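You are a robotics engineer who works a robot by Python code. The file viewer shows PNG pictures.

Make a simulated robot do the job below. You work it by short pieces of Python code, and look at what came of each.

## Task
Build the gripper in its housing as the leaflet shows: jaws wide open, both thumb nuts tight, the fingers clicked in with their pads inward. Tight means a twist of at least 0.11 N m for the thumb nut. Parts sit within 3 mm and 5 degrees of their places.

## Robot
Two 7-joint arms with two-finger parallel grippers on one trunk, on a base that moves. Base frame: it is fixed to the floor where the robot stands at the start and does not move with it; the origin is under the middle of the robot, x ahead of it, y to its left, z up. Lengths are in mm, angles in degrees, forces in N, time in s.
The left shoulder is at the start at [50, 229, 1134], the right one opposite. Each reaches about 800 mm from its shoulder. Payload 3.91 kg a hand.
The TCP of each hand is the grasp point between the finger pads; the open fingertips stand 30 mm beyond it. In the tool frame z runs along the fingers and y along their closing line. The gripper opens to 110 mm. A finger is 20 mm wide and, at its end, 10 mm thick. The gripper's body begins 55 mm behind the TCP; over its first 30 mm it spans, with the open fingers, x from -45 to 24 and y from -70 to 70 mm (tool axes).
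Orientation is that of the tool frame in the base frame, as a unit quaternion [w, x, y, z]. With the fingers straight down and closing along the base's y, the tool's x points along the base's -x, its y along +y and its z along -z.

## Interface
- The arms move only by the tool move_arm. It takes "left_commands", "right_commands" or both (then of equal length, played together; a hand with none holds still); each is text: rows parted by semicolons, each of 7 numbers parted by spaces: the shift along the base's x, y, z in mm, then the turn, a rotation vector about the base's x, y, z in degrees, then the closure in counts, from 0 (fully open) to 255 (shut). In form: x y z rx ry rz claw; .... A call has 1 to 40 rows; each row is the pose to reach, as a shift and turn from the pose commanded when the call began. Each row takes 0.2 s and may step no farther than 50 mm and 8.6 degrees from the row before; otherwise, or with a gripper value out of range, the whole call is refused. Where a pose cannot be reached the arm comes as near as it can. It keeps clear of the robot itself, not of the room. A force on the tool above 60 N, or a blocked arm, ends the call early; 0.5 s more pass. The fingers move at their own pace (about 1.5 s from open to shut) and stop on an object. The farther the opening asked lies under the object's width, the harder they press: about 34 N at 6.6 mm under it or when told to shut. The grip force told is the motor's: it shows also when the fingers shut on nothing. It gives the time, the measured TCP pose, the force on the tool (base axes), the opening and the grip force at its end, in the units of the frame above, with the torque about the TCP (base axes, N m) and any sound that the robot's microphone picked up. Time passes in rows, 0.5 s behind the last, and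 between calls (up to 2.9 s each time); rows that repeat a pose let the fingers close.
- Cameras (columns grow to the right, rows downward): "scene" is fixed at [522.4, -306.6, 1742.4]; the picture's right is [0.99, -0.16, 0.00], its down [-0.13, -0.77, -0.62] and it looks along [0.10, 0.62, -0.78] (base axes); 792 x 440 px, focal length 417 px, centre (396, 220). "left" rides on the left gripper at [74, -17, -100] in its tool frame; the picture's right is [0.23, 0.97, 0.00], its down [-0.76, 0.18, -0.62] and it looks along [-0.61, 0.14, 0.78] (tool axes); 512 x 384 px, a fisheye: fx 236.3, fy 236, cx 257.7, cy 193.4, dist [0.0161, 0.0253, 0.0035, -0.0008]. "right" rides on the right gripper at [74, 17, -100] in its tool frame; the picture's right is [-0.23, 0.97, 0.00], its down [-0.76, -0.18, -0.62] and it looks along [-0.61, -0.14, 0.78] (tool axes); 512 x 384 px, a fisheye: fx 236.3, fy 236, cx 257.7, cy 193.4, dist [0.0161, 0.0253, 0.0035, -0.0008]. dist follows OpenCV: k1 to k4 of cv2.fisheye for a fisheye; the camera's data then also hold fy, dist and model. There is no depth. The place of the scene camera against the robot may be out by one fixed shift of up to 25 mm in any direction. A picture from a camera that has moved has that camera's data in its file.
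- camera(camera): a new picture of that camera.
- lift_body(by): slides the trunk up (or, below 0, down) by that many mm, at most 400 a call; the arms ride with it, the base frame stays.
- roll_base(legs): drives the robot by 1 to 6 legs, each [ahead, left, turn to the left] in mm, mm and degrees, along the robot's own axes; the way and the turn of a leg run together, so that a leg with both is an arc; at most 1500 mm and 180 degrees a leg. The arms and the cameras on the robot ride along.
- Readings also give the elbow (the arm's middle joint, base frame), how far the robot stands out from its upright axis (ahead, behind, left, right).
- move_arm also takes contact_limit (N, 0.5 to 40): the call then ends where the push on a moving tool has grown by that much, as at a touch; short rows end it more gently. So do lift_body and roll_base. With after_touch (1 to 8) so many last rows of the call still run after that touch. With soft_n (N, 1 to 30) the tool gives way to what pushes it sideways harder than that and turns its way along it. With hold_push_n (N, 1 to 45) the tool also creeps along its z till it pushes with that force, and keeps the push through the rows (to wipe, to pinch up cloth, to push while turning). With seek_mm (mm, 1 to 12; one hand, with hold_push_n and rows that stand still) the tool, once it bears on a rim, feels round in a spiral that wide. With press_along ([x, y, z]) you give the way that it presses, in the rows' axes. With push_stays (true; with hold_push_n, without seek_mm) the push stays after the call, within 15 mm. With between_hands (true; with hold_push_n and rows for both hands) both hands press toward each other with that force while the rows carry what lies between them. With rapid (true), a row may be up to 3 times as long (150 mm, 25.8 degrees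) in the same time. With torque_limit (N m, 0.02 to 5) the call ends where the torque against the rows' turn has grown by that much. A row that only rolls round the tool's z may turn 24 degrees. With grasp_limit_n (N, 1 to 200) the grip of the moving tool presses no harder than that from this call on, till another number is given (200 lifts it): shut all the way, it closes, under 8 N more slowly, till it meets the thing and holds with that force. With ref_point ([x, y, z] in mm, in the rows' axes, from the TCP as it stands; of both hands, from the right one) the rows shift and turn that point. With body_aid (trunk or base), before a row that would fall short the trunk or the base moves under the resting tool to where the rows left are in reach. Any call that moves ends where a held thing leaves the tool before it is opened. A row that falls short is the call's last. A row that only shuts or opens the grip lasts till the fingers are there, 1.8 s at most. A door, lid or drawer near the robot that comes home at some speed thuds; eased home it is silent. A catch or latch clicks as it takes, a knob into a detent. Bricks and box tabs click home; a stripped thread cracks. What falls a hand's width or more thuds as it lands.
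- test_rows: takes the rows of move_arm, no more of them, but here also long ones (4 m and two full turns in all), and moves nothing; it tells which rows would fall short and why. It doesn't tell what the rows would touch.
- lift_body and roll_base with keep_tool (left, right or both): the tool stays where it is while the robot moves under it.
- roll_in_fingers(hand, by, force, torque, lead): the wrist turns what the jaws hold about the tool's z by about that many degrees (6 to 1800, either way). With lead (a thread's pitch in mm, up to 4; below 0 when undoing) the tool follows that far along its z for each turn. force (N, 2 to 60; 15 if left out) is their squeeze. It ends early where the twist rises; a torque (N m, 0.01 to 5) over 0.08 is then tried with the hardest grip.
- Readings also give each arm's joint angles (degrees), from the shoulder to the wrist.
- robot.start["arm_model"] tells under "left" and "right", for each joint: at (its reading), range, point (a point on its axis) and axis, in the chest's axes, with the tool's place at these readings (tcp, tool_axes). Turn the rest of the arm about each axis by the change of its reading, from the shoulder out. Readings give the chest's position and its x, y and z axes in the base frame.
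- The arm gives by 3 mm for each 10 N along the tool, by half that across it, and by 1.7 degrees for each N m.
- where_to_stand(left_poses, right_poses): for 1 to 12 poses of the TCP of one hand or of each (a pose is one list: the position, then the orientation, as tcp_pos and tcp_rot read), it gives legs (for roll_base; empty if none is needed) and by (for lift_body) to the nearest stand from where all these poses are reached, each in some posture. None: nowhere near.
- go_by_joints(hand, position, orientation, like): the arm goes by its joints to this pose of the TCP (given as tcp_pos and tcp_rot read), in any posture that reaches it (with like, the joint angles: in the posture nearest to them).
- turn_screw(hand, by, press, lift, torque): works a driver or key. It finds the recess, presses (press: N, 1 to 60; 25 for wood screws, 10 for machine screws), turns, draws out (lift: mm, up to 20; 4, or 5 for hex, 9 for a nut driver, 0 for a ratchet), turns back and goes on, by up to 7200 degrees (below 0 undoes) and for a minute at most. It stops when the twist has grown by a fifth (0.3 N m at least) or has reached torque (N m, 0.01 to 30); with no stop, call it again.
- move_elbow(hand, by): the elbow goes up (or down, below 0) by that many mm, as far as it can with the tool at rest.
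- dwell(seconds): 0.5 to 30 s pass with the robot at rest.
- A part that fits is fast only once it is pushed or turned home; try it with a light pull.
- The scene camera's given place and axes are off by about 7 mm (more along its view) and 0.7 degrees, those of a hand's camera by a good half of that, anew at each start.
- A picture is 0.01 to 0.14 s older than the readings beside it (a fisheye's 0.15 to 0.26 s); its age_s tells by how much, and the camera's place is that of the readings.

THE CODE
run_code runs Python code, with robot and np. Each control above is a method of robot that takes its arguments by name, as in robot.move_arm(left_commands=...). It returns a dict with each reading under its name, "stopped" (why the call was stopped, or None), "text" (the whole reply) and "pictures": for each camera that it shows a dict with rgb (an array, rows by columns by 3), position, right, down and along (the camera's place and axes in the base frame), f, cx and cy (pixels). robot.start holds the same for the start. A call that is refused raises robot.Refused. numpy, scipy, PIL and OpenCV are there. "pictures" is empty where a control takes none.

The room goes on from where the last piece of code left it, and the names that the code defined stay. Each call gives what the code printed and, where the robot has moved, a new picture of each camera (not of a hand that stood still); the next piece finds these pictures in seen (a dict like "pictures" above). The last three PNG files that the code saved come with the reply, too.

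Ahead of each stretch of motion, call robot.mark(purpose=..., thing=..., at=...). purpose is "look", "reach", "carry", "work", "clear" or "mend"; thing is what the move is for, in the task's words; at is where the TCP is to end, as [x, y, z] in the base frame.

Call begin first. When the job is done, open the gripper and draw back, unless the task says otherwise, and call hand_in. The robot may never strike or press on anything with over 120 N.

Request:
begin()

```text
The code runs in /workdir/runs/start0.
t: 0.0
left_tcp_pos: [298.0, 396.2, 1144.7]
left_tcp_rot: [0.0, 0.0, 1.0, 0.0]
left_wrist_force: [-0.5, 0.7, -0.5]
left_moment: [-0.02, -0.01, -0.01]
left_gripper_width: 110.3
left_grasp_force: 0.1
left_joint angles: [16.9, 112.7, 8.8, 115.2, 121.8, -103.0, 27.3]
left_elbow: [31.7, 512.2, 1256.9]
right_tcp_pos: [416.7, 16.5, 1210.2]
right_tcp_rot: [0.0, 0.001, 1.0, 0.0]
right_wrist_force: [0.3, 0.4, 0.8]
right_moment: [-0.01, -0.01, 0.0]
right_gripper_width: 110.1
right_grasp_force: 0.0
right_joint angles: [115.9, 5.8, -74.6, 72.7, -68.9, 113.4, -105.2]
right_elbow: [328.7, -242.6, 1274.9]
trunk travel left (down, up): [-354.0, 149.0]
robot x, y, heading: [0.9, -2.5, -0.2]
stands out: [461.0, 295.0, 585.0, 308.0]
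chest position: [-0.5, 0.3, 1133.9]
chest axes: [[1.0, 0.0, 0.0], [0.0, 1.0, 0.0], [0.0, 0.0, 1.0]]
at 0 s; pictures: scene, right, left
```

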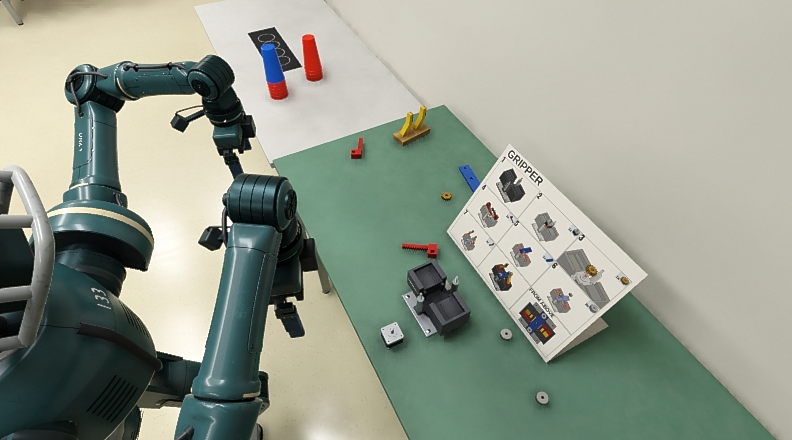

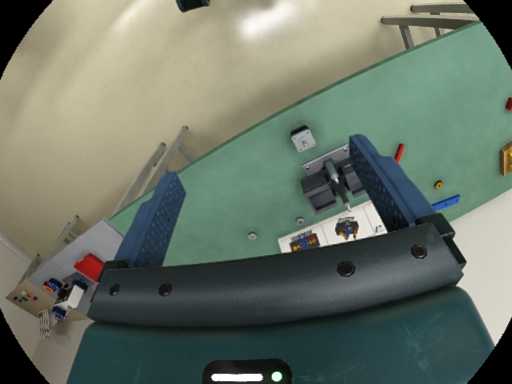

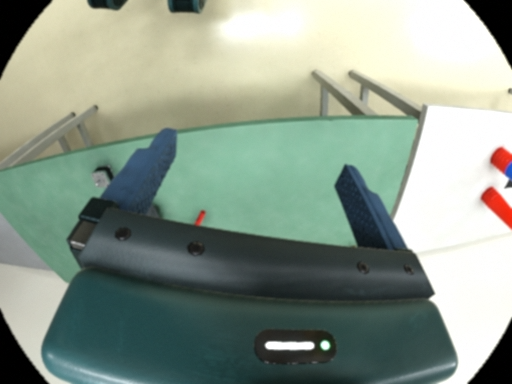

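```python
import numpy as np, cv2, json
from PIL import Image
s=robot.start
print(s.keys())
for k,p in s['pictures'].items():
    print(k,{a:(b if a!='rgb' else b.shape) for a,b in p.items()})
print(s['arm_model'])
def crop(pic,x0,y0,x1,y1,sc,name):
    im=Image.fromarray(pic['rgb'] if isinstance(pic,dict) else pic).crop((x0,y0,x1,y1))
    im=im.resize((int((x1-x0)*sc),int((y1-y0)*sc)),Image.LANCZOS); im.save(name)
sc=s['pictures']['scene']
crop(sc,435,135,660,375,5,'a.png')
crop(sc,365,225,565,415,6,'b.png')
crop(sc,335,90,505,215,6,'c.png')
```

```text
dict_keys(['stopped', 'text', 't', 'left_tcp_pos', 'left_tcp_rot', 'left_wrist_force', 'left_moment', 'left_gripper_width', 'left_grasp_force', 'left_joint angles', 'left_elbow', 'right_tcp_pos', 'right_tcp_rot', 'right_wrist_force', 'right_moment', 'right_gripper_width', 'right_grasp_force', 'right_joint angles', 'right_elbow', 'trunk travel left (down, up)', 'robot x, y, heading', 'stands out', 'chest position', 'chest axes', 'pictures', 'arm_model'])
scene {'position': array([ 522.4, -306.6, 1742.4]), 'right': array([ 0.9866, -0.1629,  0.    ]), 'down': array([-0.1272, -0.7703, -0.6249]), 'along': array([ 0.1018,  0.6166, -0.7807]), 'f': 417.1, 'cx': 396.0, 'cy': 220.0, 'age_s': 0.096, 'rgb': (440, 792, 3)}
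right {'position': array([ 342.6,   32.9, 1310.6]), 'right': array([ 2.272e-01,  9.739e-01, -4.000e-04]), 'down': array([ 0.7614, -0.1773,  0.6235]), 'along': array([ 0.6071, -0.142 , -0.7818]), 'f': 236.3, 'cx': 257.7, 'cy': 193.4, 'fy': 236.0, 'dist': array([ 0.0161,  0.0253,  0.0035, -0.0008]), 'model': 'fisheye', 'age_s': 0.213, 'rgb': (384, 512, 3)}
left {'position': array([ 224. ,  379.4, 1245.4]), 'right': array([-0.2272,  0.9738,  0.    ]), 'down': array([0.7617, 0.1777, 0.6231]), 'along': array([ 0.6069,  0.1415, -0.7822]), 'f': 236.3, 'cx': 257.7, 'cy': 193.4, 'fy': 236.0, 'dist': array([ 0.0161,  0.0253,  0.0035, -0.0008]), 'model': 'fisheye', 'age_s': 0.212, 'rgb': (384, 512, 3)}
{'left': {'at': [16.94, 112.66, 8.79, 115.23, 121.8, -103.02, 27.29], 'range': [[-66.0, 170.0], [-23.0, 147.0], [-147.0, 147.0], [2.0, 144.0], [-164.0, 164.0], [-115.0, 115.0], [-172.0, 172.0]], 'point': [[50.0, 164.6, 0.0], [50.0, 229.0, 0.0], [39.6, 314.8, 34.3], [33.3, 513.9, 122.7], [122.1, 487.2, 154.6], [298.7, 396.1, 200.6], [298.7, 396.1, 145.6]], 'axis': [[0.0, -1.0, 0.0], [0.9566, 0.0, 0.2914], [0.1123, -0.9228, -0.3685], [0.412, 0.3807, -0.8279], [-0.8659, 0.4466, -0.2255], [-0.4584, -0.8888, -0.0003], [-0.0003, -0.0002, 1.0]], 'slides': [False, False, False, False, False, False, False], 'tcp': [298.8, 396.1, 10.6], 'tool_axes': [[-1.0, -0.0002, -0.0003], [-0.0002, 1.0, 0.0002], [0.0003, 0.0002, -1.0]]}, 'right': {'at': [115.88, 5.82, -74.63, 72.68, -68.87, 113.42, -105.16], 'range': [[-66.0, 170.0], [-23.0, 147.0], [-147.0, 147.0], [2.0, 144.0], [-164.0, 164.0], [-115.0, 115.0], [-172.0, 172.0]], 'point': [[50.0, -164.6, 0.0], [50.0, -229.0, 0.0], [133.2, -238.4, 40.4], [326.9, -241.3, 140.3], [367.2, -163.9, 185.1], [416.2, 16.7, 266.2], [416.2, 16.8, 211.2]], 'axis': [[0.0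, -1.0, 0.0], [0.4365, 0.0, -0.8997], [0.895, -0.1015, 0.4343], [-0.4451, -0.2637, 0.8558], [0.2401, 0.8855, 0.3977], [-0.9651, 0.2617, -0.0001], [0.0002, 0.0002, -1.0]], 'slides': [False, False, False, False, False, False, False], 'tcp': [416.2, 16.8, 76.2], 'tool_axes': [[-1.0, 0.0003, -0.0002], [0.0003, 1.0, 0.0002], [0.0002, 0.0002, -1.0]]}}
at 0 s; pictures: a.png, b.png, c.png
```

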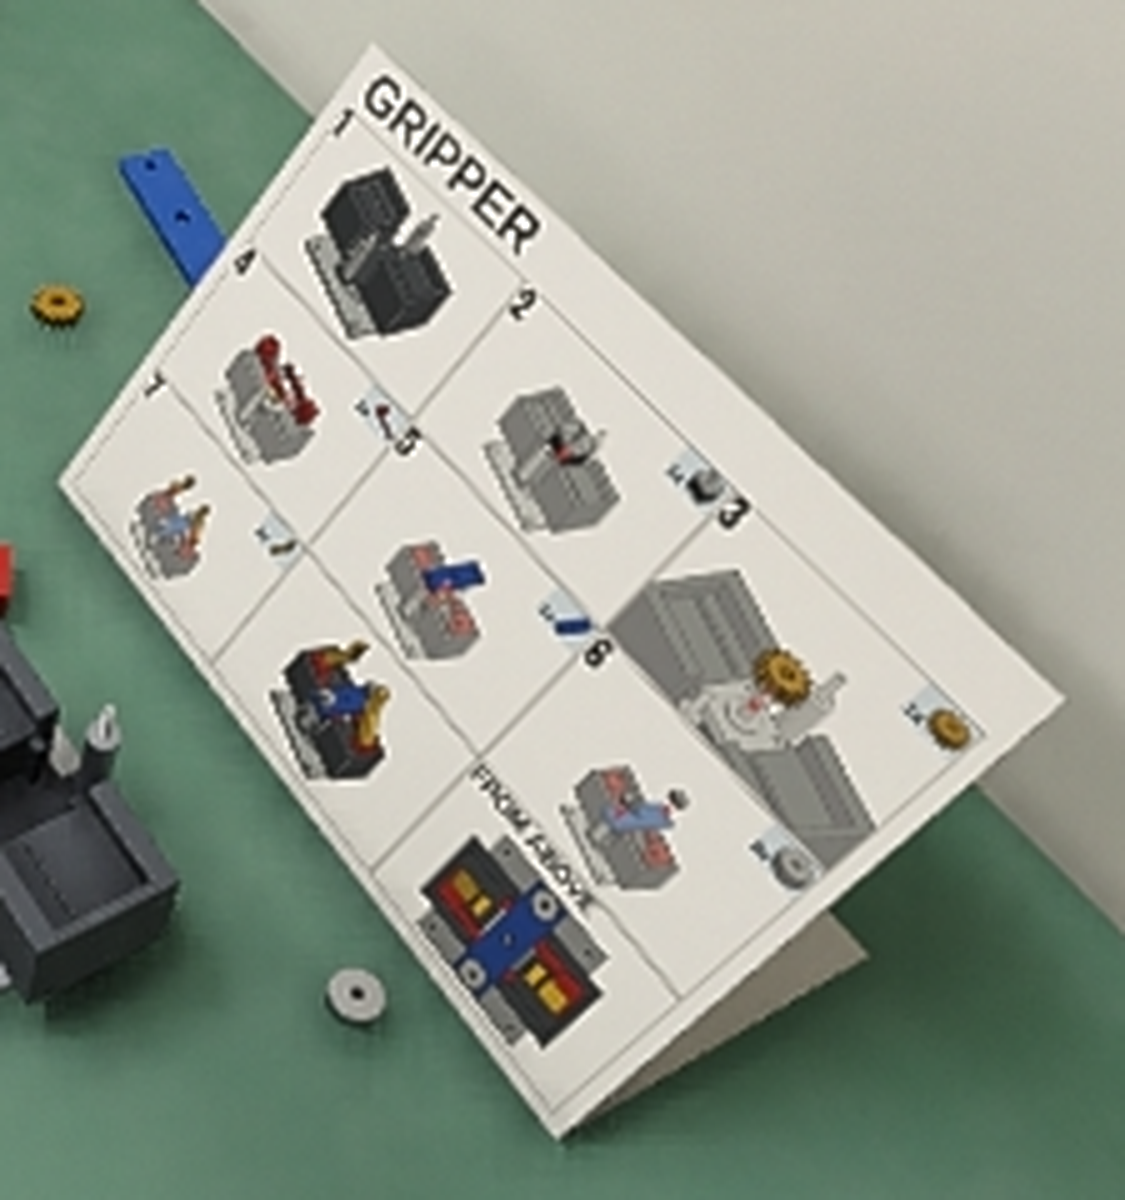

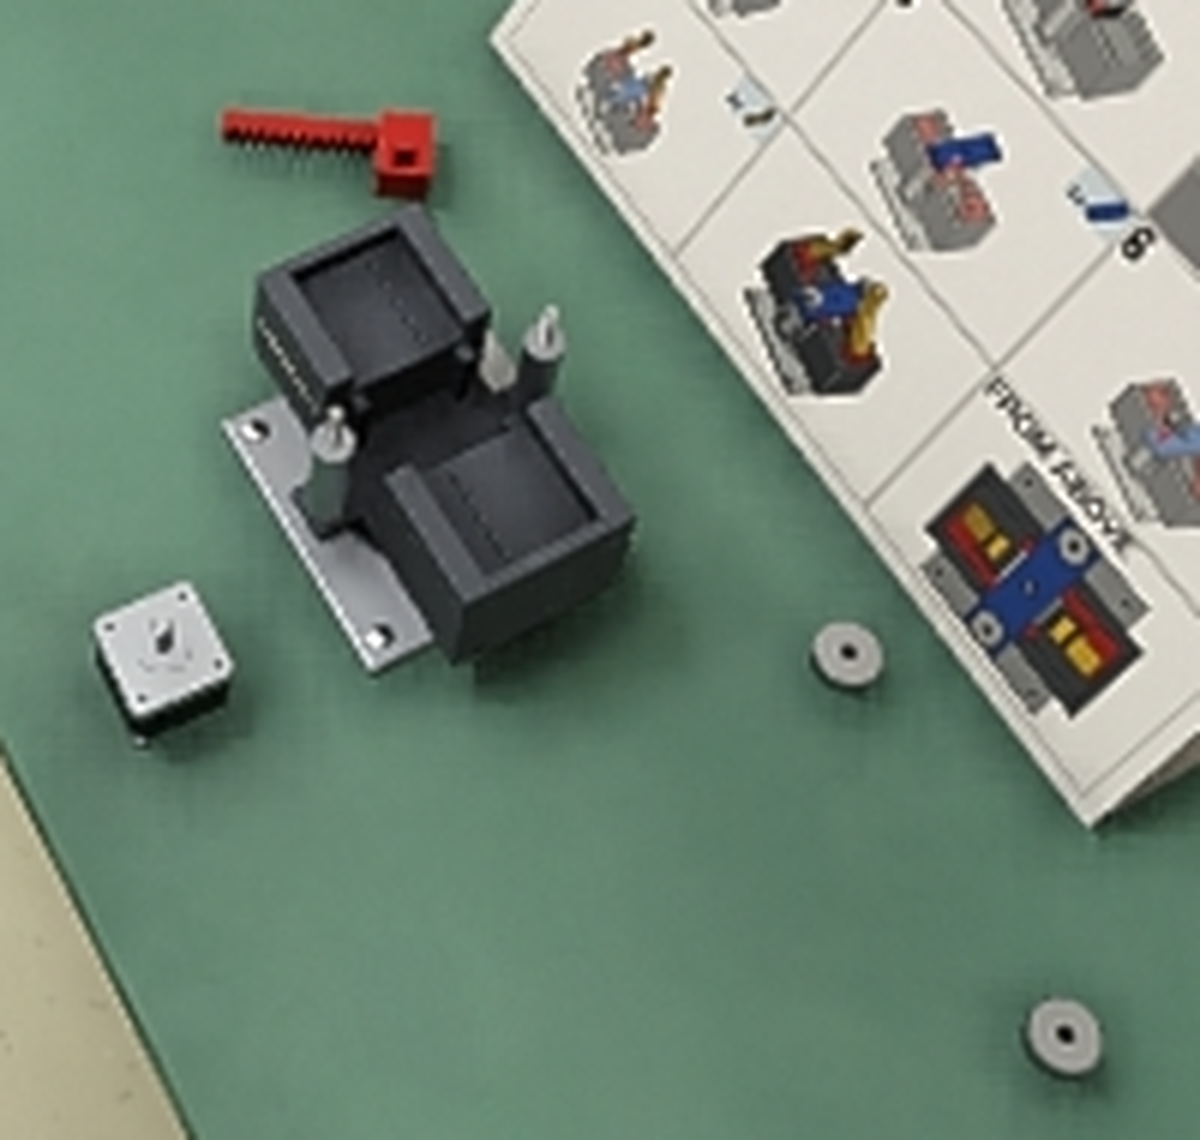

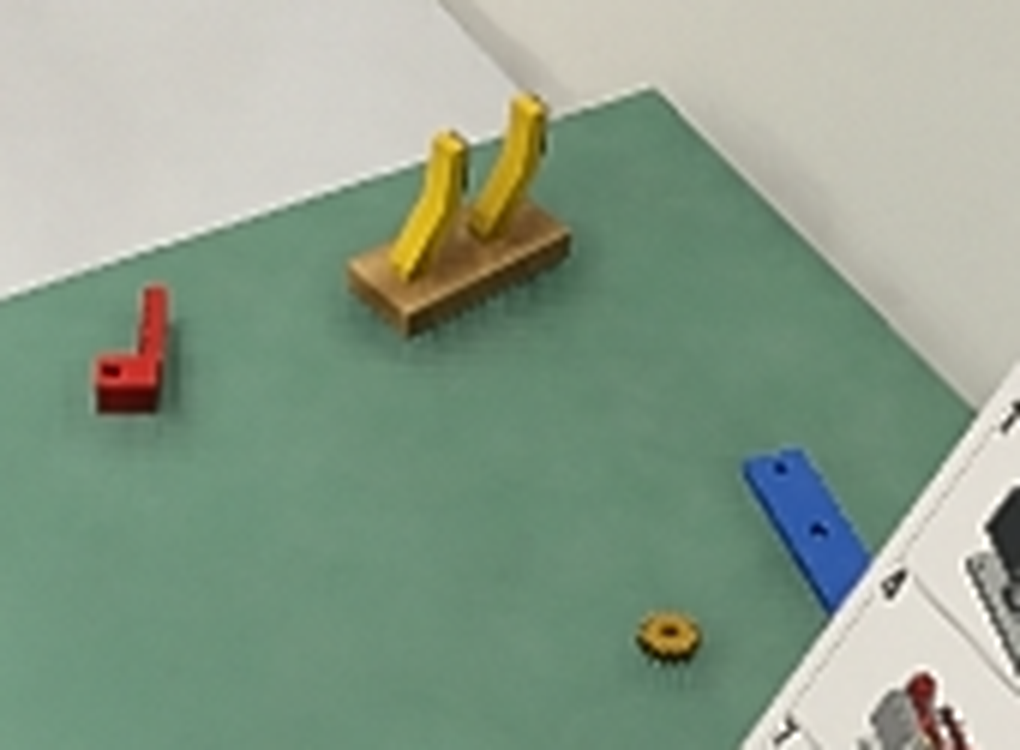

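```python
from scipy.spatial.transform import Rotation as Rot
def ray(p,u,v):
    if p.get('model')=='fisheye':
        x=(u-p['cx'])/p['f']; y=(v-p['cy'])/p['fy']; td=np.hypot(x,y); k=p['dist']; t=td
        for _ in range(20):
            f=t*(1+k[0]*t**2+k[1]*t**4+k[2]*t**6+k[3]*t**8)-td
            df=1+3*k[0]*t**2+5*k[1]*t**4+7*k[2]*t**6+9*k[3]*t**8
            t-=f/df
        s_=np.sin(t)/td if td>1e-9 else 1
        d=x*s_*p['right']+y*s_*p['down']+np.cos(t)*p['along']
    else:
        d=(u-p['cx'])/p['f']*p['right']+(v-p['cy'])/p['f']*p['down']+p['along']
    return np.array(p['position'],float), d/np.linalg.norm(d)
def proj(p,X):
    X=np.asarray(X,float); d=X-p['position']
    x=d@p['right']; y=d@p['down']; z=d@p['along']
    if p.get('model')=='fisheye':
        r=np.hypot(x,y); t=np.arctan2(r,z); k=p['dist']
        td=t*(1+k[0]*t**2+k[1]*t**4+k[2]*t**6+k[3]*t**8); s_=td/np.maximum(r,1e-9)
        return np.stack([p['cx']+p['f']*x*s_,p['cy']+p['fy']*y*s_],-1)
    return np.stack([p['cx']+p['f']*x/z,p['cy']+p['f']*y/z],-1)
def onz(p,u,v,z):
    o,d=ray(p,u,v); return o+d*(z-o[2])/d[2]
def tri(*obs):
    A=np.zeros((3,3));b=np.zeros(3);R=[ray(*o) for o in obs]
    for o,d in R:
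        M=np.eye(3)-np.outer(d,d);A+=M;b+=M@o
    X=np.linalg.solve(A,b)
    return X,[round(float(np.linalg.norm(np.cross(X-o,d))),2) for o,d in R]
def avgpic(cam,n=6):
    ps=[robot.camera(camera=cam)['pictures'][cam] for _ in range(n)]
    p=dict(ps[-1]); p['rgb']=np.mean([q['rgb'].astype(float) for q in ps],0).round().astype(np.uint8); return p
np.set_printoptions(precision=2,suppress=True,linewidth=150)
S0=avgpic('scene'); R0=avgpic('right'); L0=avgpic('left')
print(np.abs(S0['rgb'].astype(float)-sc['rgb']).mean())
crop(R0,230,90,512,270,5,'a.png')
# rectify leaflet
src=np.float32([[435+373/5,135+42/5],[435+1066/5,135+699/5],[435+558/5,135+1141/5],[435+58/5,135+483/5]])-0.5
H=cv2.getPerspectiveTransform(src,np.float32([[0,0],[1400,0],[1400,1050],[0,1050]]))
Image.fromarray(cv2.warpPerspective(S0['rgb'],H,(1400,1050),flags=cv2.INTER_LANCZOS4)).save('b.png')
crop(L0,60,120,260,260,5,'c.png')
```

```text
0.6239583333333333
at 0 s; pictures: a.png, b.png, c.png
```

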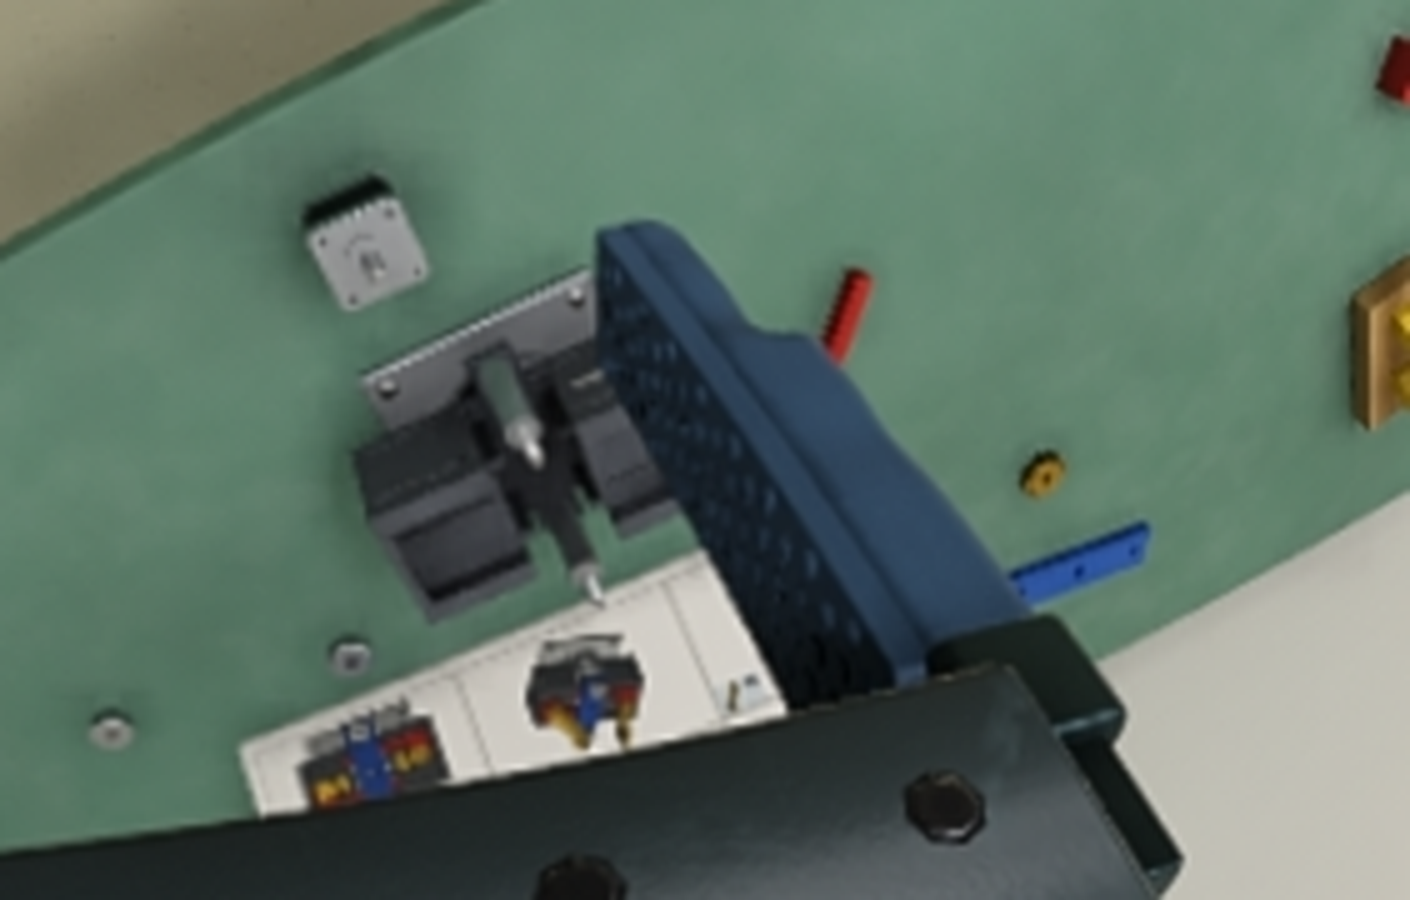

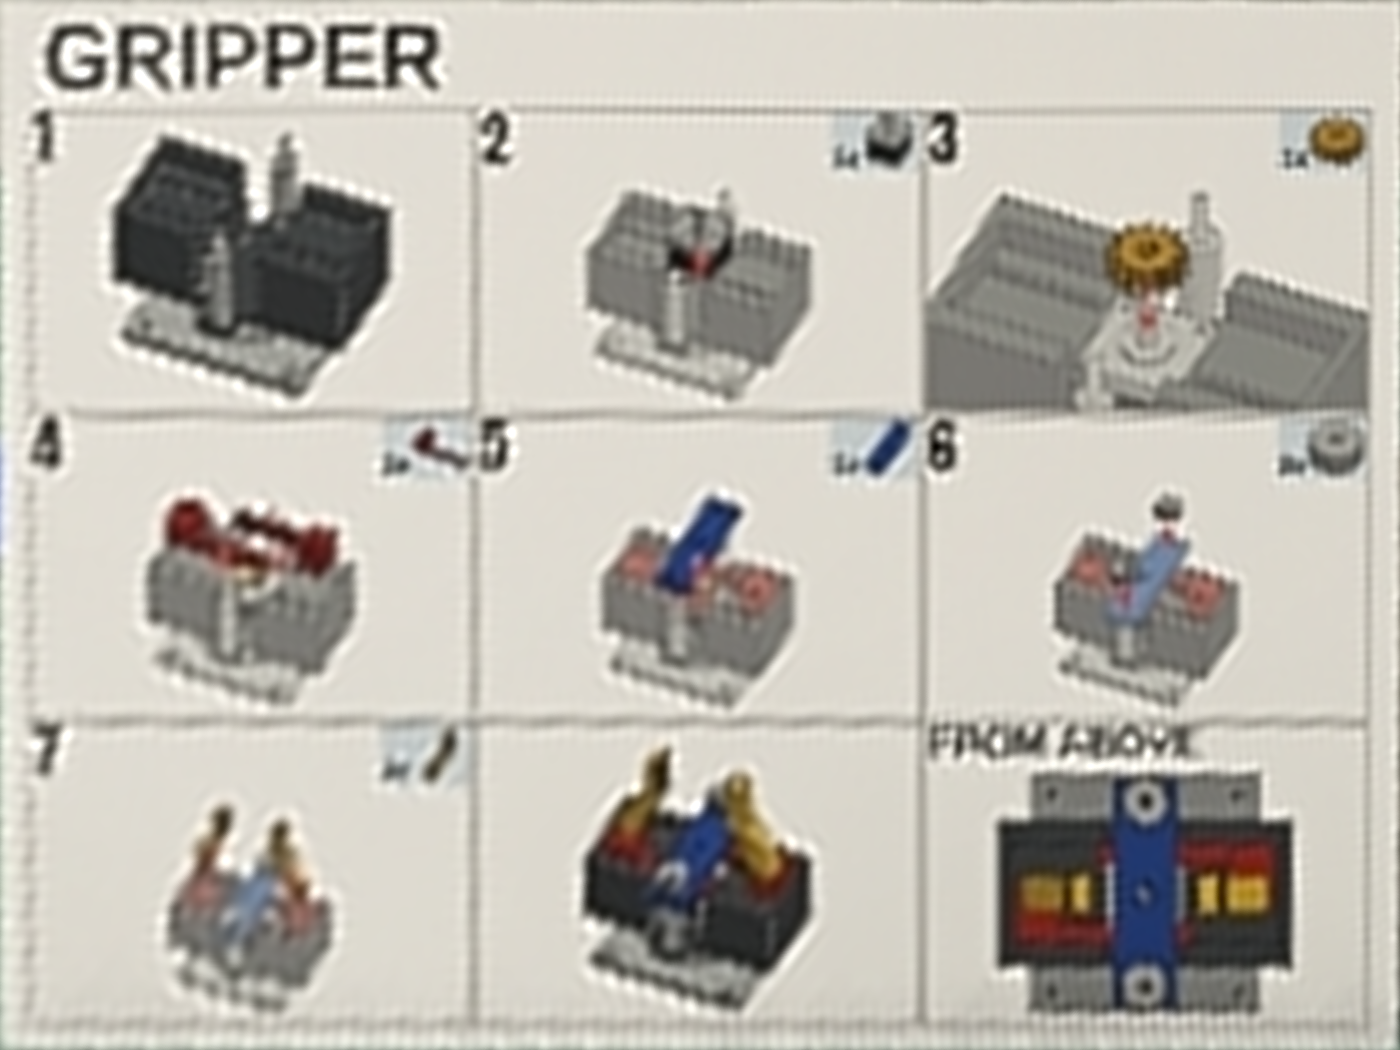

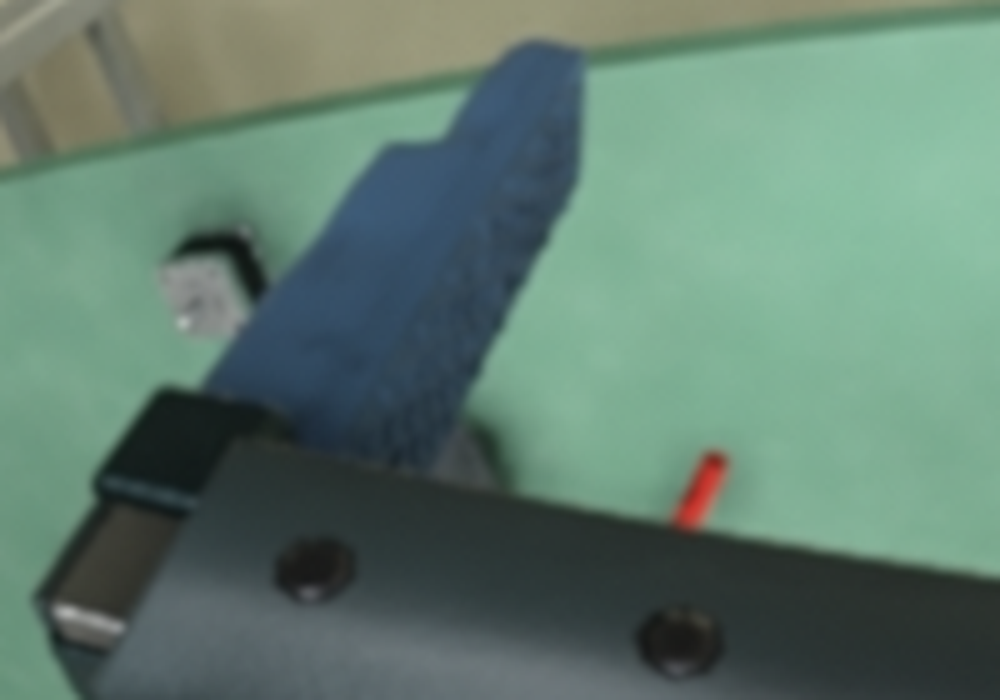

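```python
def sb(x,y): return (S0,365+x/6,225+y/6)
def sC(x,y): return (S0,335+x/6,90+y/6)
def sa(x,y): return (S0,435+x/5,135+y/5)
def ra(x,y): return (R0,230+x/5-.5,90+y/5-.5)
def la(x,y): return (L0,60+x/5-.5,120+y/5-.5)
for n,o in dict(nut1=(sb(848,652),ra(351,660)),nut2=(sb(1066,1034),ra(112,733)),pin=(sC(669,631),ra(1045,477)),
  bridgeC=(sC(818,529),ra(1080,572)),bridgeL=(sC(781,468),ra(1134,551)),studN=(sb(337,410),ra(538,465)),studF=(sb(553,310),ra(600,603)),
  boltR=(sb(378,636),ra(387,388)),boltL=(sb(254,430),ra(575,296)),
  mh1=(sb(110,627),ra(390,213)),mh2=(sb(183,596),ra(419,271)),mh3=(sb(217,664),ra(352,300)),mh4=(sb(142,698),ra(323,242)),
  racktip=(sb(224,118),ra(860,274),la(716,460)),leafBR=(sa(558,1141),ra(240,748)),
  ).items(): print(n,*tri(*o))
```

```text
nut1 [834.68  39.92 839.63] [1.41, 1.41]
nut2 [ 862.33 -106.76  841.73] [0.36, 0.36]
pin [801.92 483.08 835.35] [4.22, 4.22]
bridgeC [891.64 537.54 838.11] [5.46, 5.46]
bridgeL [884.68 583.14 837.92] [5.38, 5.38]
studN [651.13 129.25 923.2 ] [2.15, 2.15]
studF [740.64 158.82 921.76] [2.44, 2.44]
boltR [661.57  79.16 830.71] [1.62, 1.62]
boltL [630.65 175.95 827.56] [1.75, 1.75]
mh1 [559.23  89.04 853.37] [1.15, 1.15]
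mh2 [588.72  97.64 853.4 ] [1.96, 1.96]
mh3 [596.23  67.04 855.88] [1.13, 1.13]
mh4 [566.71  58.96 854.4 ] [0.89, 0.89]
racktip [646.22 336.1  819.73] [1.01, 3.99, 3.08]
leafBR [902.22 -36.73 833.35] [2.14, 2.14]
at 0 s; pictures: none, as the robot has not moved
```

```python
def ortho(p,c,half,z,ppm,name=None,ang=0,grid=None,halfv=None):
    # view from above; picture up = direction ang (deg from +x), picture left = ang+90
    hv=halfv or half
    W=int(2*half*ppm);Hh=int(2*hv*ppm)
    a=np.radians(ang);e1=np.array([np.cos(a),np.sin(a),0]);e2=np.array([-np.sin(a),np.cos(a),0])
    U,V=np.meshgrid(np.arange(W),np.arange(Hh))
    X=np.array([c[0],c[1],z])+(hv-V/ppm)[...,None]*e1+(half-U/ppm)[...,None]*e2
    uv=proj(p,X).astype(np.float32)
    if p.get('model')!='fisheye': uv-=0.5
    im=cv2.remap(p['rgb'],uv[...,0],uv[...,1],cv2.INTER_CUBIC)
    if grid:
        ov=im.copy()
        for g in np.arange(-(max(half,hv)//grid)*grid,max(half,hv)+1,grid):
            u=int(round((half-g)*ppm));v=int(round((hv-g)*ppm))
            col=(255,0,255) if g==0 else (0,255,255)
            cv2.line(ov,(u,0),(u,Hh),col,1);cv2.line(ov,(0,v),(W,v),col,1)
            cv2.putText(im,'%g'%g,(u+2,12),0,0.4,(255,255,0),1);cv2.putText(im,'%g'%g,(2,v-2),0,0.4,(255,255,0),1)
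        im=cv2.addWeighted(im,0.72,ov,0.28,0)
    if name: Image.fromarray(im).save(name)
    return im
ortho(S0,(750,300),600,825,1.1,'a.png',grid=100,halfv=450)
for n,o in dict(rack2=sC(128,385),rack2tip=sC(155,290),f1=sC(403,277),f2=sC(481,237),rack1=sb(405,155),rack1tip=sb(224,118)).items():
    print(n,onz(*o,842))
print(onz(S0,272,162,825),onz(S0,408,439,825),onz(S0,443,105,825),onz(S0,776,439,825))
# leaflet corners
for z in (1000,1050,1100): print(z,onz(*sa(373,42),z),onz(*sa(1066,699),z))
print(onz(*sa(58,483),828),onz(*sa(558,1141),828))
```

```text
rack2 [559.43 688.33 842.  ]
rack2tip [581.92 761.76 842.  ]
f1 [717.51 750.37 842.  ]
f2 [766.28 776.83 842.  ]
rack1 [717.02 287.28 842.  ]
rack1tip [642.71 319.51 842.  ]
[292.56 714.39 825.  ] [ 574.85 -134.95  825.  ] [896.42 915.72 825.  ] [1295.05 -253.86  825.  ]
1000 [ 961.49  489.04 1000.  ] [1108.92   52.12 1000.  ]
1050 [ 931.92  435.46 1050.  ] [1069.42   27.96 1050.  ]
1100 [ 902.35  381.87 1100.  ] [1029.91    3.8  1100.  ]
[772.12 352.68 828.  ] [903.1  -37.11 828.  ]
at 0 s; pictures: a.png
```

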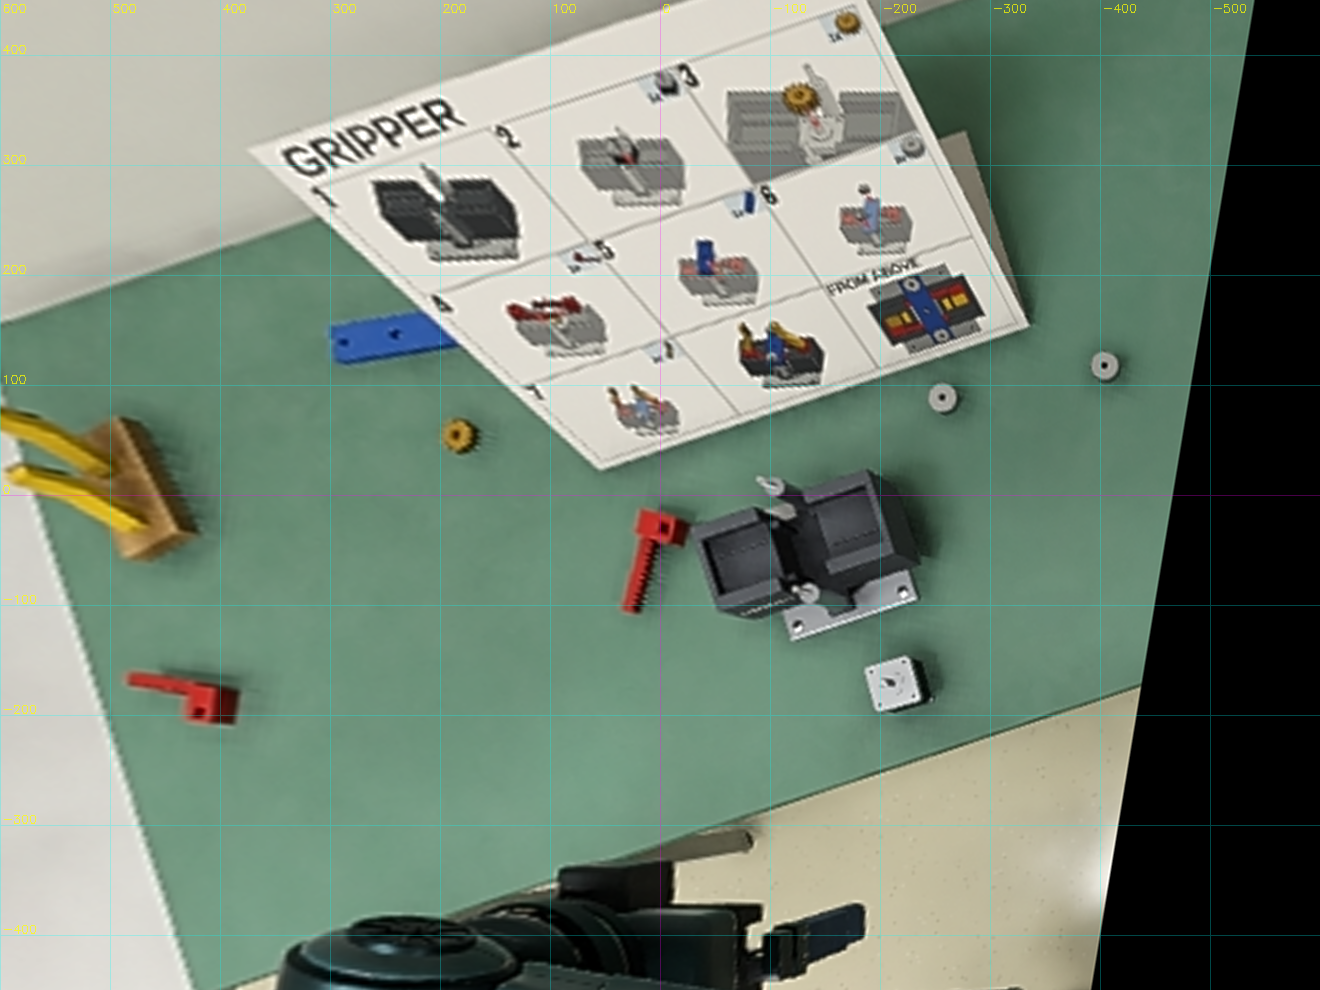

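```python
TA=18.4
E1=np.array([np.cos(np.radians(TA)),np.sin(np.radians(TA)),0]);E2=np.array([-E1[1],E1[0],0]);EZ=np.array([0,0,1.])
RD=Rot.from_quat([0,1,0,0])
def Ryaw(psi): return Rot.from_euler('z',psi,degrees=True)*RD
def q_of(R): x,y,z,w=R.as_quat(); return [float(w),float(x),float(y),float(z)]
def R_of(q): return Rot.from_quat([q[1],q[2],q[3],q[0]])
def pose(p,psi): return [float(v) for v in p]+q_of(Ryaw(psi))
def wts(L=None,R=None):
    kw={}
    if L: kw['left_poses']=L
    if R: kw['right_poses']=R
    try:
        r=robot.where_to_stand(**kw); return r['text']
    except robot.Refused as e: return 'REF '+str(e)
print(wts(R=[pose([578,78,860],108),pose([696,144,870],108),pose([696,144,1000],108)]))
print(wts(L=[pose([892,538,855],-80)]))
print(wts(R=[pose([892,538,855],100)]))
print(wts(L=[pose([802,483,855],18),pose([696,144,900],-20)]))
print(wts(L=[pose([802,483,855],18),pose([696,144,900],-20),pose([766,777,900],18)]))
print(wts(L=[pose([802,483,855],18),pose([696,144,900],-20),pose([766,777,900],18),pose([892,538,855],-80)]))
print(wts(R=[pose([578,78,860],108),pose([696,144,870],108),pose([802,483,855],60)]))
crop(S0,0,150,340,440,3.5,'a.png')
```

```text
legs: [[225.0, 150.0, 0.0]]
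by: 0.0
legs: [[225.0, 300.0, 0.0], [0.0, 0.0, -60.0]]
by: -200.0
legs: [[225.0, 300.0, 0.0], [0.0, 0.0, 90.0]]
by: -200.0
legs: [[300.0, 150.0, 0.0]]
by: 0.0
legs: [[225.0, 300.0, 0.0], [0.0, 0.0, -15.0]]
by: 0.0
legs: [[225.0, 375.0, 0.0], [0.0, 0.0, -60.0]]
by: -200.0
legs: [[225.0, 375.0, 0.0], [0.0, 0.0, 30.0]]
by: 0.0
at 0 s; pictures: scene, a.png
```

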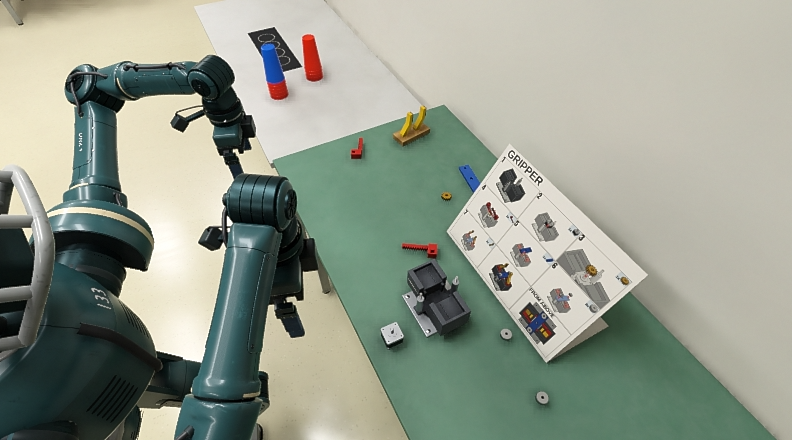

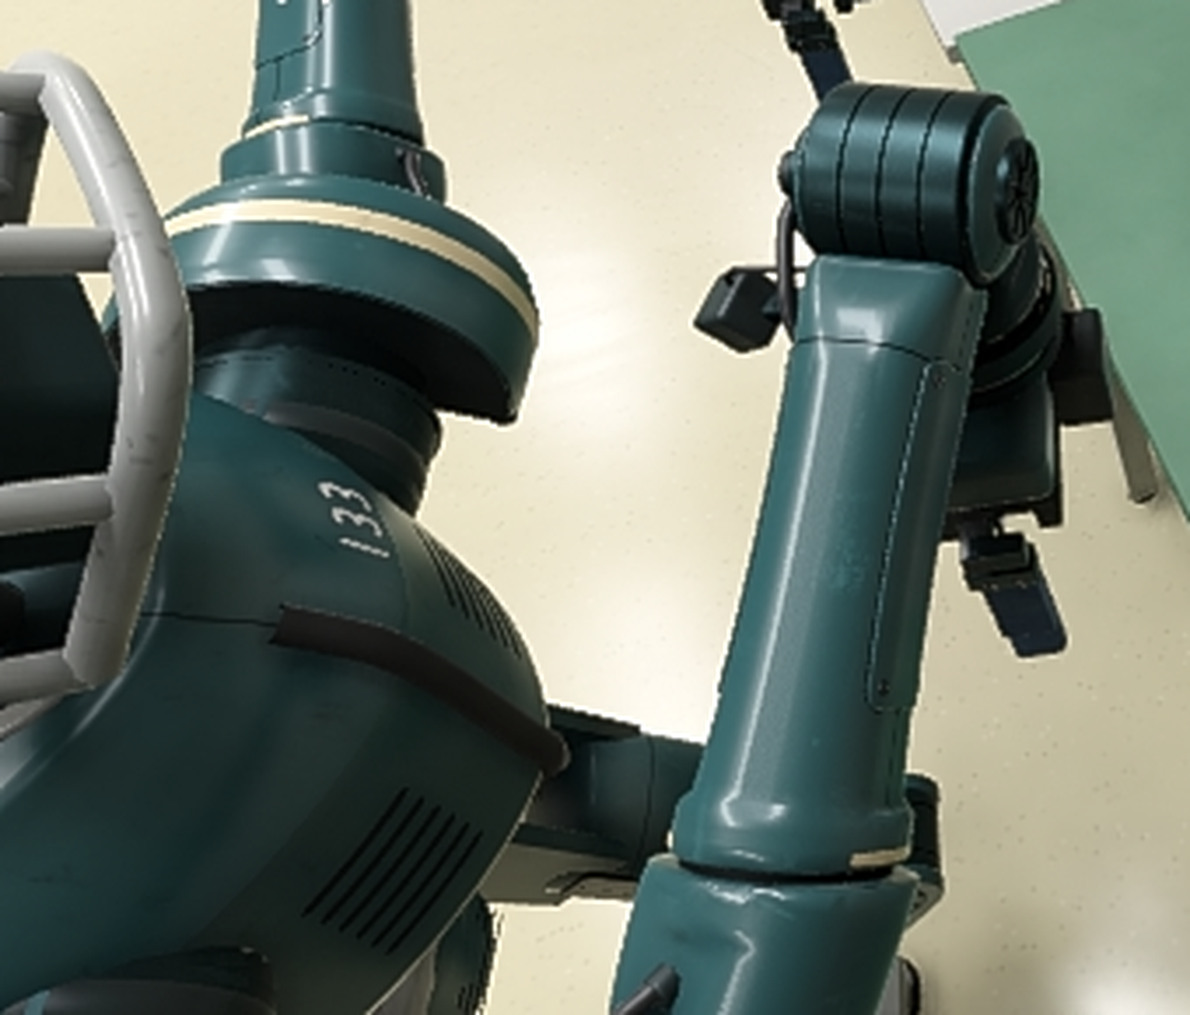

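```python
from scipy.optimize import least_squares
AM=s['arm_model']
def fk(h,q,pts=False):
    m=AM[h];R=np.eye(3);t=np.zeros(3);P=[]
    for i in range(7):
        a=np.array(m['axis'][i]);a=a/np.linalg.norm(a);p=np.array(m['point'][i])
        P.append(R@p+t)
        Ri=Rot.from_rotvec(a*np.radians(q[i]-m['at'][i])).as_matrix()
        t=R@(p-Ri@p)+t;R=R@Ri
    out=(R@np.array(m['tcp'])+t, R@np.array(m['tool_axes']).T)
    return out+(np.array(P),) if pts else out
def ik(h,p,R,chest,head=0,q0=None):
    m=AM[h];rg=np.array(m['range']);q0=np.array(m['at'] if q0 is None else q0,float)
    C=Rot.from_euler('z',head,degrees=True);pl=C.inv().apply(np.array(p,float)-chest);Rl=(C.inv()*R)
    def f(q):
        a,b=fk(h,q);return np.r_[a-pl,200*(Rot.from_matrix(b)*Rl.inv()).as_rotvec(),0.01*(q-q0)]
    r=least_squares(f,np.clip(q0,rg[:,0]+1.1,rg[:,1]-1.1),bounds=(rg[:,0]+1,rg[:,1]-1))
    return r.x,np.linalg.norm(r.fun[:6])
ch=np.array([297,160,1134.])
for h,L in dict(right=[([578,78,860],105),([578,78,860],15),([696,144,870],108),([696,144,1000],108),([717,295,860],-23),([717,295,860],157),([715,90,900],108),([835,40,860],18),([862,-107,860],18)],
   left=[([802,483,855],18),([696,144,900],-72),([696,144,900],18),([565,690,860],73),([892,538,855],-80),([892,538,950],-80),([717,750,920],28),([766,777,920],28),([766,777,1000],28),([715,90,980],18),([715,90,980],-162)]).items():
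    for p,psi in L:
        q,e=ik(h,p,Ryaw(psi),ch);print(h,p,psi,q.round(),round(e,1))
print(wts(L=[pose([802,483,855],18),pose([696,144,900],-20)],R=[pose([862,-107,860],18)]))
print(onz(R0,195,8,0),onz(L0,186,10,0),onz(L0,108,6,0))
```

```text
right [578, 78, 860] 105 [ 130.   -1. -145.  133.  -90.   26. -171.] 6.7
right [578, 78, 860] 15 [  81.   32. -100.  132. -106.   84.  -94.] 0.0
right [696, 144, 870] 108 [ 127.   -8. -146.  116.  -91.   23. -171.] 55.6
right [696, 144, 1000] 108 [ 106.   17.  -97.  118.  -90.   83. -171.] 85.5
right [717, 295, 860] -23 [ 84. -10. -98.  69. -93.  81. -77.] 0.0
right [717, 295, 860] 157 [ 126.  -22. -146.  102. -132.    4. -171.] 102.9
right [715, 90, 900] 108 [ 130.    3. -146.  121.  -98.   29. -171.] 68.3
right [835, 40, 860] 18 [  84.   24.  -96.   75.  -93.   81. -146.] 0.0
right [862, -107, 860] 18 [  83.   38.  -95.   70.  -92.   80. -166.] 0.0
left [802, 483, 855] 18 [  48.   44.  -41.   86.   59. -102.   44.] 0.0
left [696, 144, 900] -72 [-65. 146.  59. 122.  98. -47.   9.] 110.1
left [696, 144, 900] 18 [-65. 146.  59. 122.  98. -47.  99.] 110.1
left [565, 690, 860] 73 [  6. 116. -47. 110. 107. -45.  74.] 0.0
left [892, 538, 855] -80 [ 66.  35. -54.  49.  61. -93. -73.] 0.0
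left [892, 538, 950] -80 [-65. 146.  34.  58. 132. -69. -74.] 9.2
left [717, 750, 920] 28 [  39.   71.  -24.   72.   71. -101.   18.] 0.0
left [766, 777, 920] 28 [  60.   61.  -35.   49.   60. -100.    7.] 0.0
left [766, 777, 1000] 28 [  72.   60.  -37.   48.   57. -110.    6.] 0.0
left [715, 90, 980] 18 [-65. 146.  71. 118. 104. -53.  97.] 133.9
left [715, 90, 980] -162 [-65. 146.  71. 118. 104. -53. -82.] 134.0
legs: [[375.0, -75.0, 0.0]]
by: -100.0
[ 128.97 -240.93    0.  ] [171.34  13.79   0.  ] [ 170.99 -417.89    0.  ]
at 0 s; pictures: scene
```

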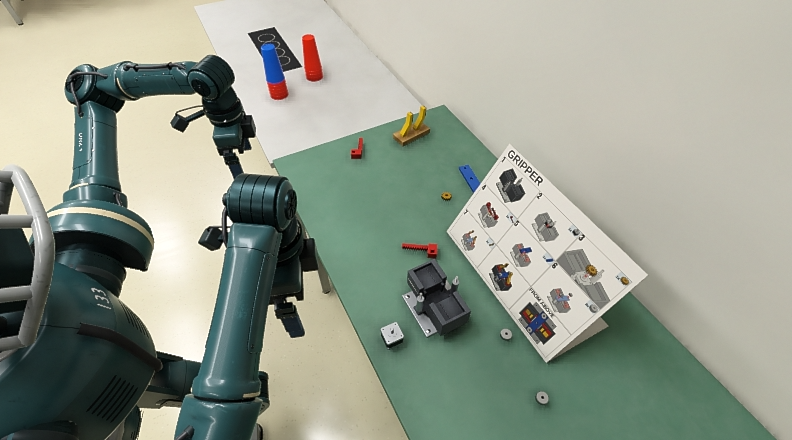

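```python
QN=dict(left=[80,20,-80,80,85,-85,30],right=[84,24,-96,75,-93,81,-60])
for h,L in dict(right=[([578,78,860],-75),([696,144,870],-72),([696,144,1000],-72),([717,295,860],-23),([717,295,860],-113),([717,295,860],-203),([715,90,900],-72),([715,90,900],-162),([835,40,860],-20),([862,-107,860],-20),([651,129,940],-20),([741,159,940],-20)],
   left=[([802,483,855],18),([696,144,900],-72),([696,144,900],18),([565,690,860],73),([565,690,860],-17),([565,690,860],-107),([892,538,855],-80),([892,538,950],-80),([717,750,920],28),([766,777,920],28),([766,777,1000],28),([715,90,980],18),([715,90,1040],-162),([680,195,980],18),([680,195,1040],18)]).items():
    for p,psi in L:
        q,e=ik(h,p,Ryaw(psi),ch,q0=QN[h]);print(h,p,psi,q.round(),round(e,1), (fk(h,q,True)[2][3]+ch).round())
```

```text
right [578, 78, 860] -75 [  78.   33.  -98.  132. -107.   86.   -5.] 0.0 [ 612. -220. 1076.]
right [696, 144, 870] -72 [ 84.  19. -96. 102. -98.  83. -24.] 0.0 [ 645. -150. 1099.]
right [696, 144, 1000] -72 [ 98.  19. -89. 103. -81.  92. -24.] 0.0 [ 643. -152. 1178.]
right [717, 295, 860] -23 [ 83. -10. -97.  69. -95.  82. -77.] 0.0 [ 646.    6. 1094.]
right [717, 295, 860] -113 [ 81. -10. -95.  69. -97.  84.  13.] 0.0 [ 645.    5. 1086.]
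right [717, 295, 860] -203 [  77.  -10.  -89.   69. -103.   88.  102.] 0.0 [ 641.    4. 1065.]
right [715, 90, 900] -72 [ 87.  28. -95. 105. -94.  85. -31.] 0.0 [ 630. -197. 1120.]
right [715, 90, 900] -162 [ 85.  28. -92. 105. -95.  87.  59.] 0.0 [ 629. -197. 1109.]
right [835, 40, 860] -20 [  84.   24.  -97.   75.  -93.   80. -108.] 0.0 [ 636. -179. 1103.]
right [862, -107, 860] -20 [  84.   38.  -96.   70.  -91.   80. -128.] 0.0 [ 601. -246. 1105.]
right [651, 129, 940] -20 [ 92.  23. -92. 115. -89.  88. -68.] 0.0 [ 640. -171. 1142.]
right [741, 159, 940] -20 [ 91.  15. -92.  91. -89.  88. -83.] 0.0 [ 652. -128. 1140.]
left [802, 483, 855] 18 [ 74.  53. -82.  86.  81. -84.  50.] 0.0 [ 540.  626. 1080.]
left [696, 144, 900] -72 [ 82.  13. -89.  98.  82. -91.  13.] 0.0 [ 650.  441. 1089.]
left [696, 144, 900] 18 [ 77.  13. -84.  98.  78. -95. 102.] 0.0 [ 646.  440. 1068.]
left [565, 690, 860] 73 [ 74. 106. -94. 110.  87. -70.  78.] 0.0 [ 282.  692. 1152.]
left [565, 690, 860] -17 [ 73. 106. -93. 110.  88. -70. -13.] 0.0 [ 282.  692. 1153.]
left [565, 690, 860] -107 [  72.  106.  -93.  110.   88.  -70. -102.] 0.0 [ 283.  692. 1153.]
left [892, 538, 855] -80 [ 78.  39. -84.  49.  84. -83. -70.] 0.0 [ 595.  569. 1084.]
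left [892, 538, 950] -80 [ 87.  41. -82.  52.  85. -93. -69.] 0.0 [ 594.  577. 1124.]
left [717, 750, 920] 28 [ 78.  79. -80.  72.  88. -88.  20.] 0.0 [ 423.  690. 1122.]
left [766, 777, 920] 28 [ 81.  67. -79.  49.  86. -89.  10.] 0.0 [ 487.  666. 1115.]
left [766, 777, 1000] 28 [  91.   66.  -78.   48.   81. -100.    9.] 0.0 [ 492.  664. 1141.]
left [715, 90, 980] 18 [ 88.   2. -82.  85.  88. -98. 101.] 0.0 [ 658.  382. 1128.]
left [715, 90, 1040] -162 [  94.    1.  -77.   83.   92. -103.  -80.] 0.0 [ 656.  376. 1160.]
left [680, 195, 980] 18 [ 88.  23. -81. 109.  91. -98. 104.] 0.0 [ 641.  490. 1127.]
left [680, 195, 1040] 18 [  97.   22.  -80.  106.  100. -100.  104.] 0.0 [ 639.  487. 1173.]
at 0 s; pictures: none, as the robot has not moved
```

```python
robot.mark(purpose="reach",thing="motor",at=[713,175,1210])
r=robot.roll_base(legs=[[296,158,0]])
print(r['text'])
```

```text
t: 2.5
left_tcp_pos: [588.9, 556.3, 1144.5]
left_tcp_rot: [0.001, -0.001, 1.0, 0.001]
left_wrist_force: [0.1, -0.1, -0.2]
left_moment: [0.04, 0.0, -0.02]
left_gripper_width: 110.3
left_grasp_force: 0.0
left_joint angles: [16.9, 112.7, 8.8, 115.2, 121.8, -103.0, 27.3]
left_elbow: [324.0, 674.6, 1258.4]
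right_tcp_pos: [707.2, 177.9, 1209.9]
right_tcp_rot: [0.0, -0.003, 1.0, -0.001]
right_wrist_force: [0.9, -0.3, 0.2]
right_moment: [-0.01, -0.02, 0.02]
right_gripper_width: 110.1
right_grasp_force: 0.0
right_joint angles: [115.9, 5.8, -74.6, 72.7, -68.9, 113.4, -105.2]
right_elbow: [619.5, -80.6, 1276.8]
trunk travel left (down, up): [-354.0, 149.0]
robot x, y, heading: [287.9, 161.5, 0.3]
stands out: [461.0, 295.0, 585.0, 308.0]
chest position: [291.4, 159.3, 1133.9]
chest axes: [[1.0, 0.003, -0.0002], [-0.003, 1.0, -0.0002], [0.0002, 0.0002, 1.0]]
at 2 s; pictures: scene, right, left
```

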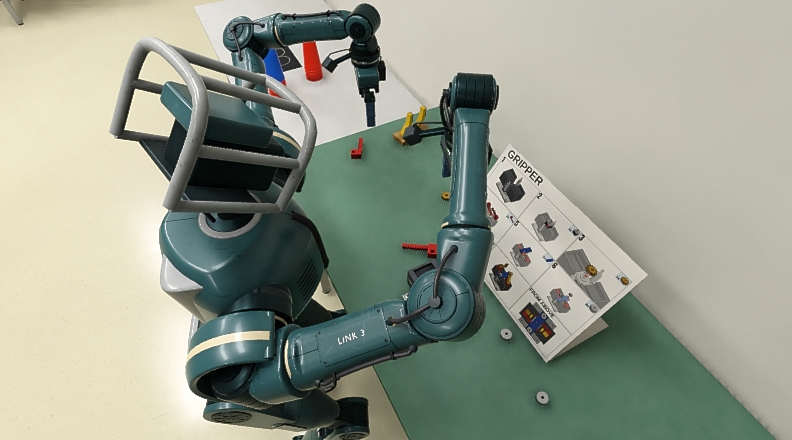

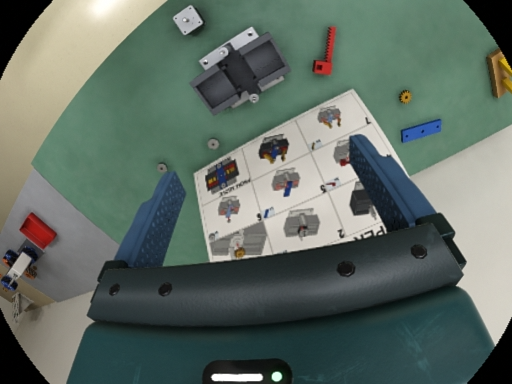

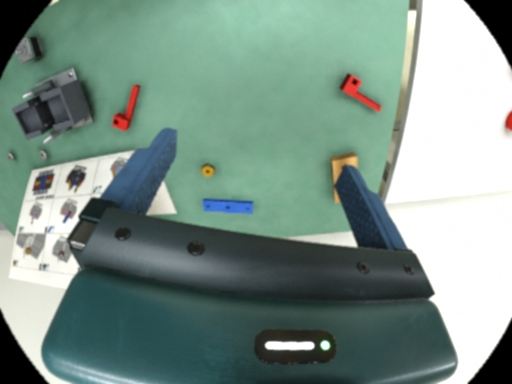

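```python
V={}
def snap(cam,name,n=4):
    rs=[robot.camera(camera=cam) for _ in range(n)]
    p=dict(rs[-1]['pictures'][cam]); p['rgb']=np.mean([q['pictures'][cam]['rgb'].astype(float) for q in rs],0).round().astype(np.uint8)
    p['cam']=cam; V[name]=p; return p
for k,p,c in (('S0',S0,'scene'),('R0',R0,'right'),('L0',L0,'left')): p['cam']=c;V[k]=p
R1=snap('right','R1');L1=snap('left','L1')
rr=robot.camera(camera='right');print(rr.keys(),rr['text'])
crop(R1,160,0,350,130,7,'a.png')
crop(R1,185,80,400,270,6,'b.png')
ortho(L1,(740,590),260,835,2.5,'c.png',grid=50,halfv=220)
```

```text
dict_keys(['stopped', 'text', 'taken', 'pictures']) taken
at 2 s; pictures: a.png, b.png, c.png
```

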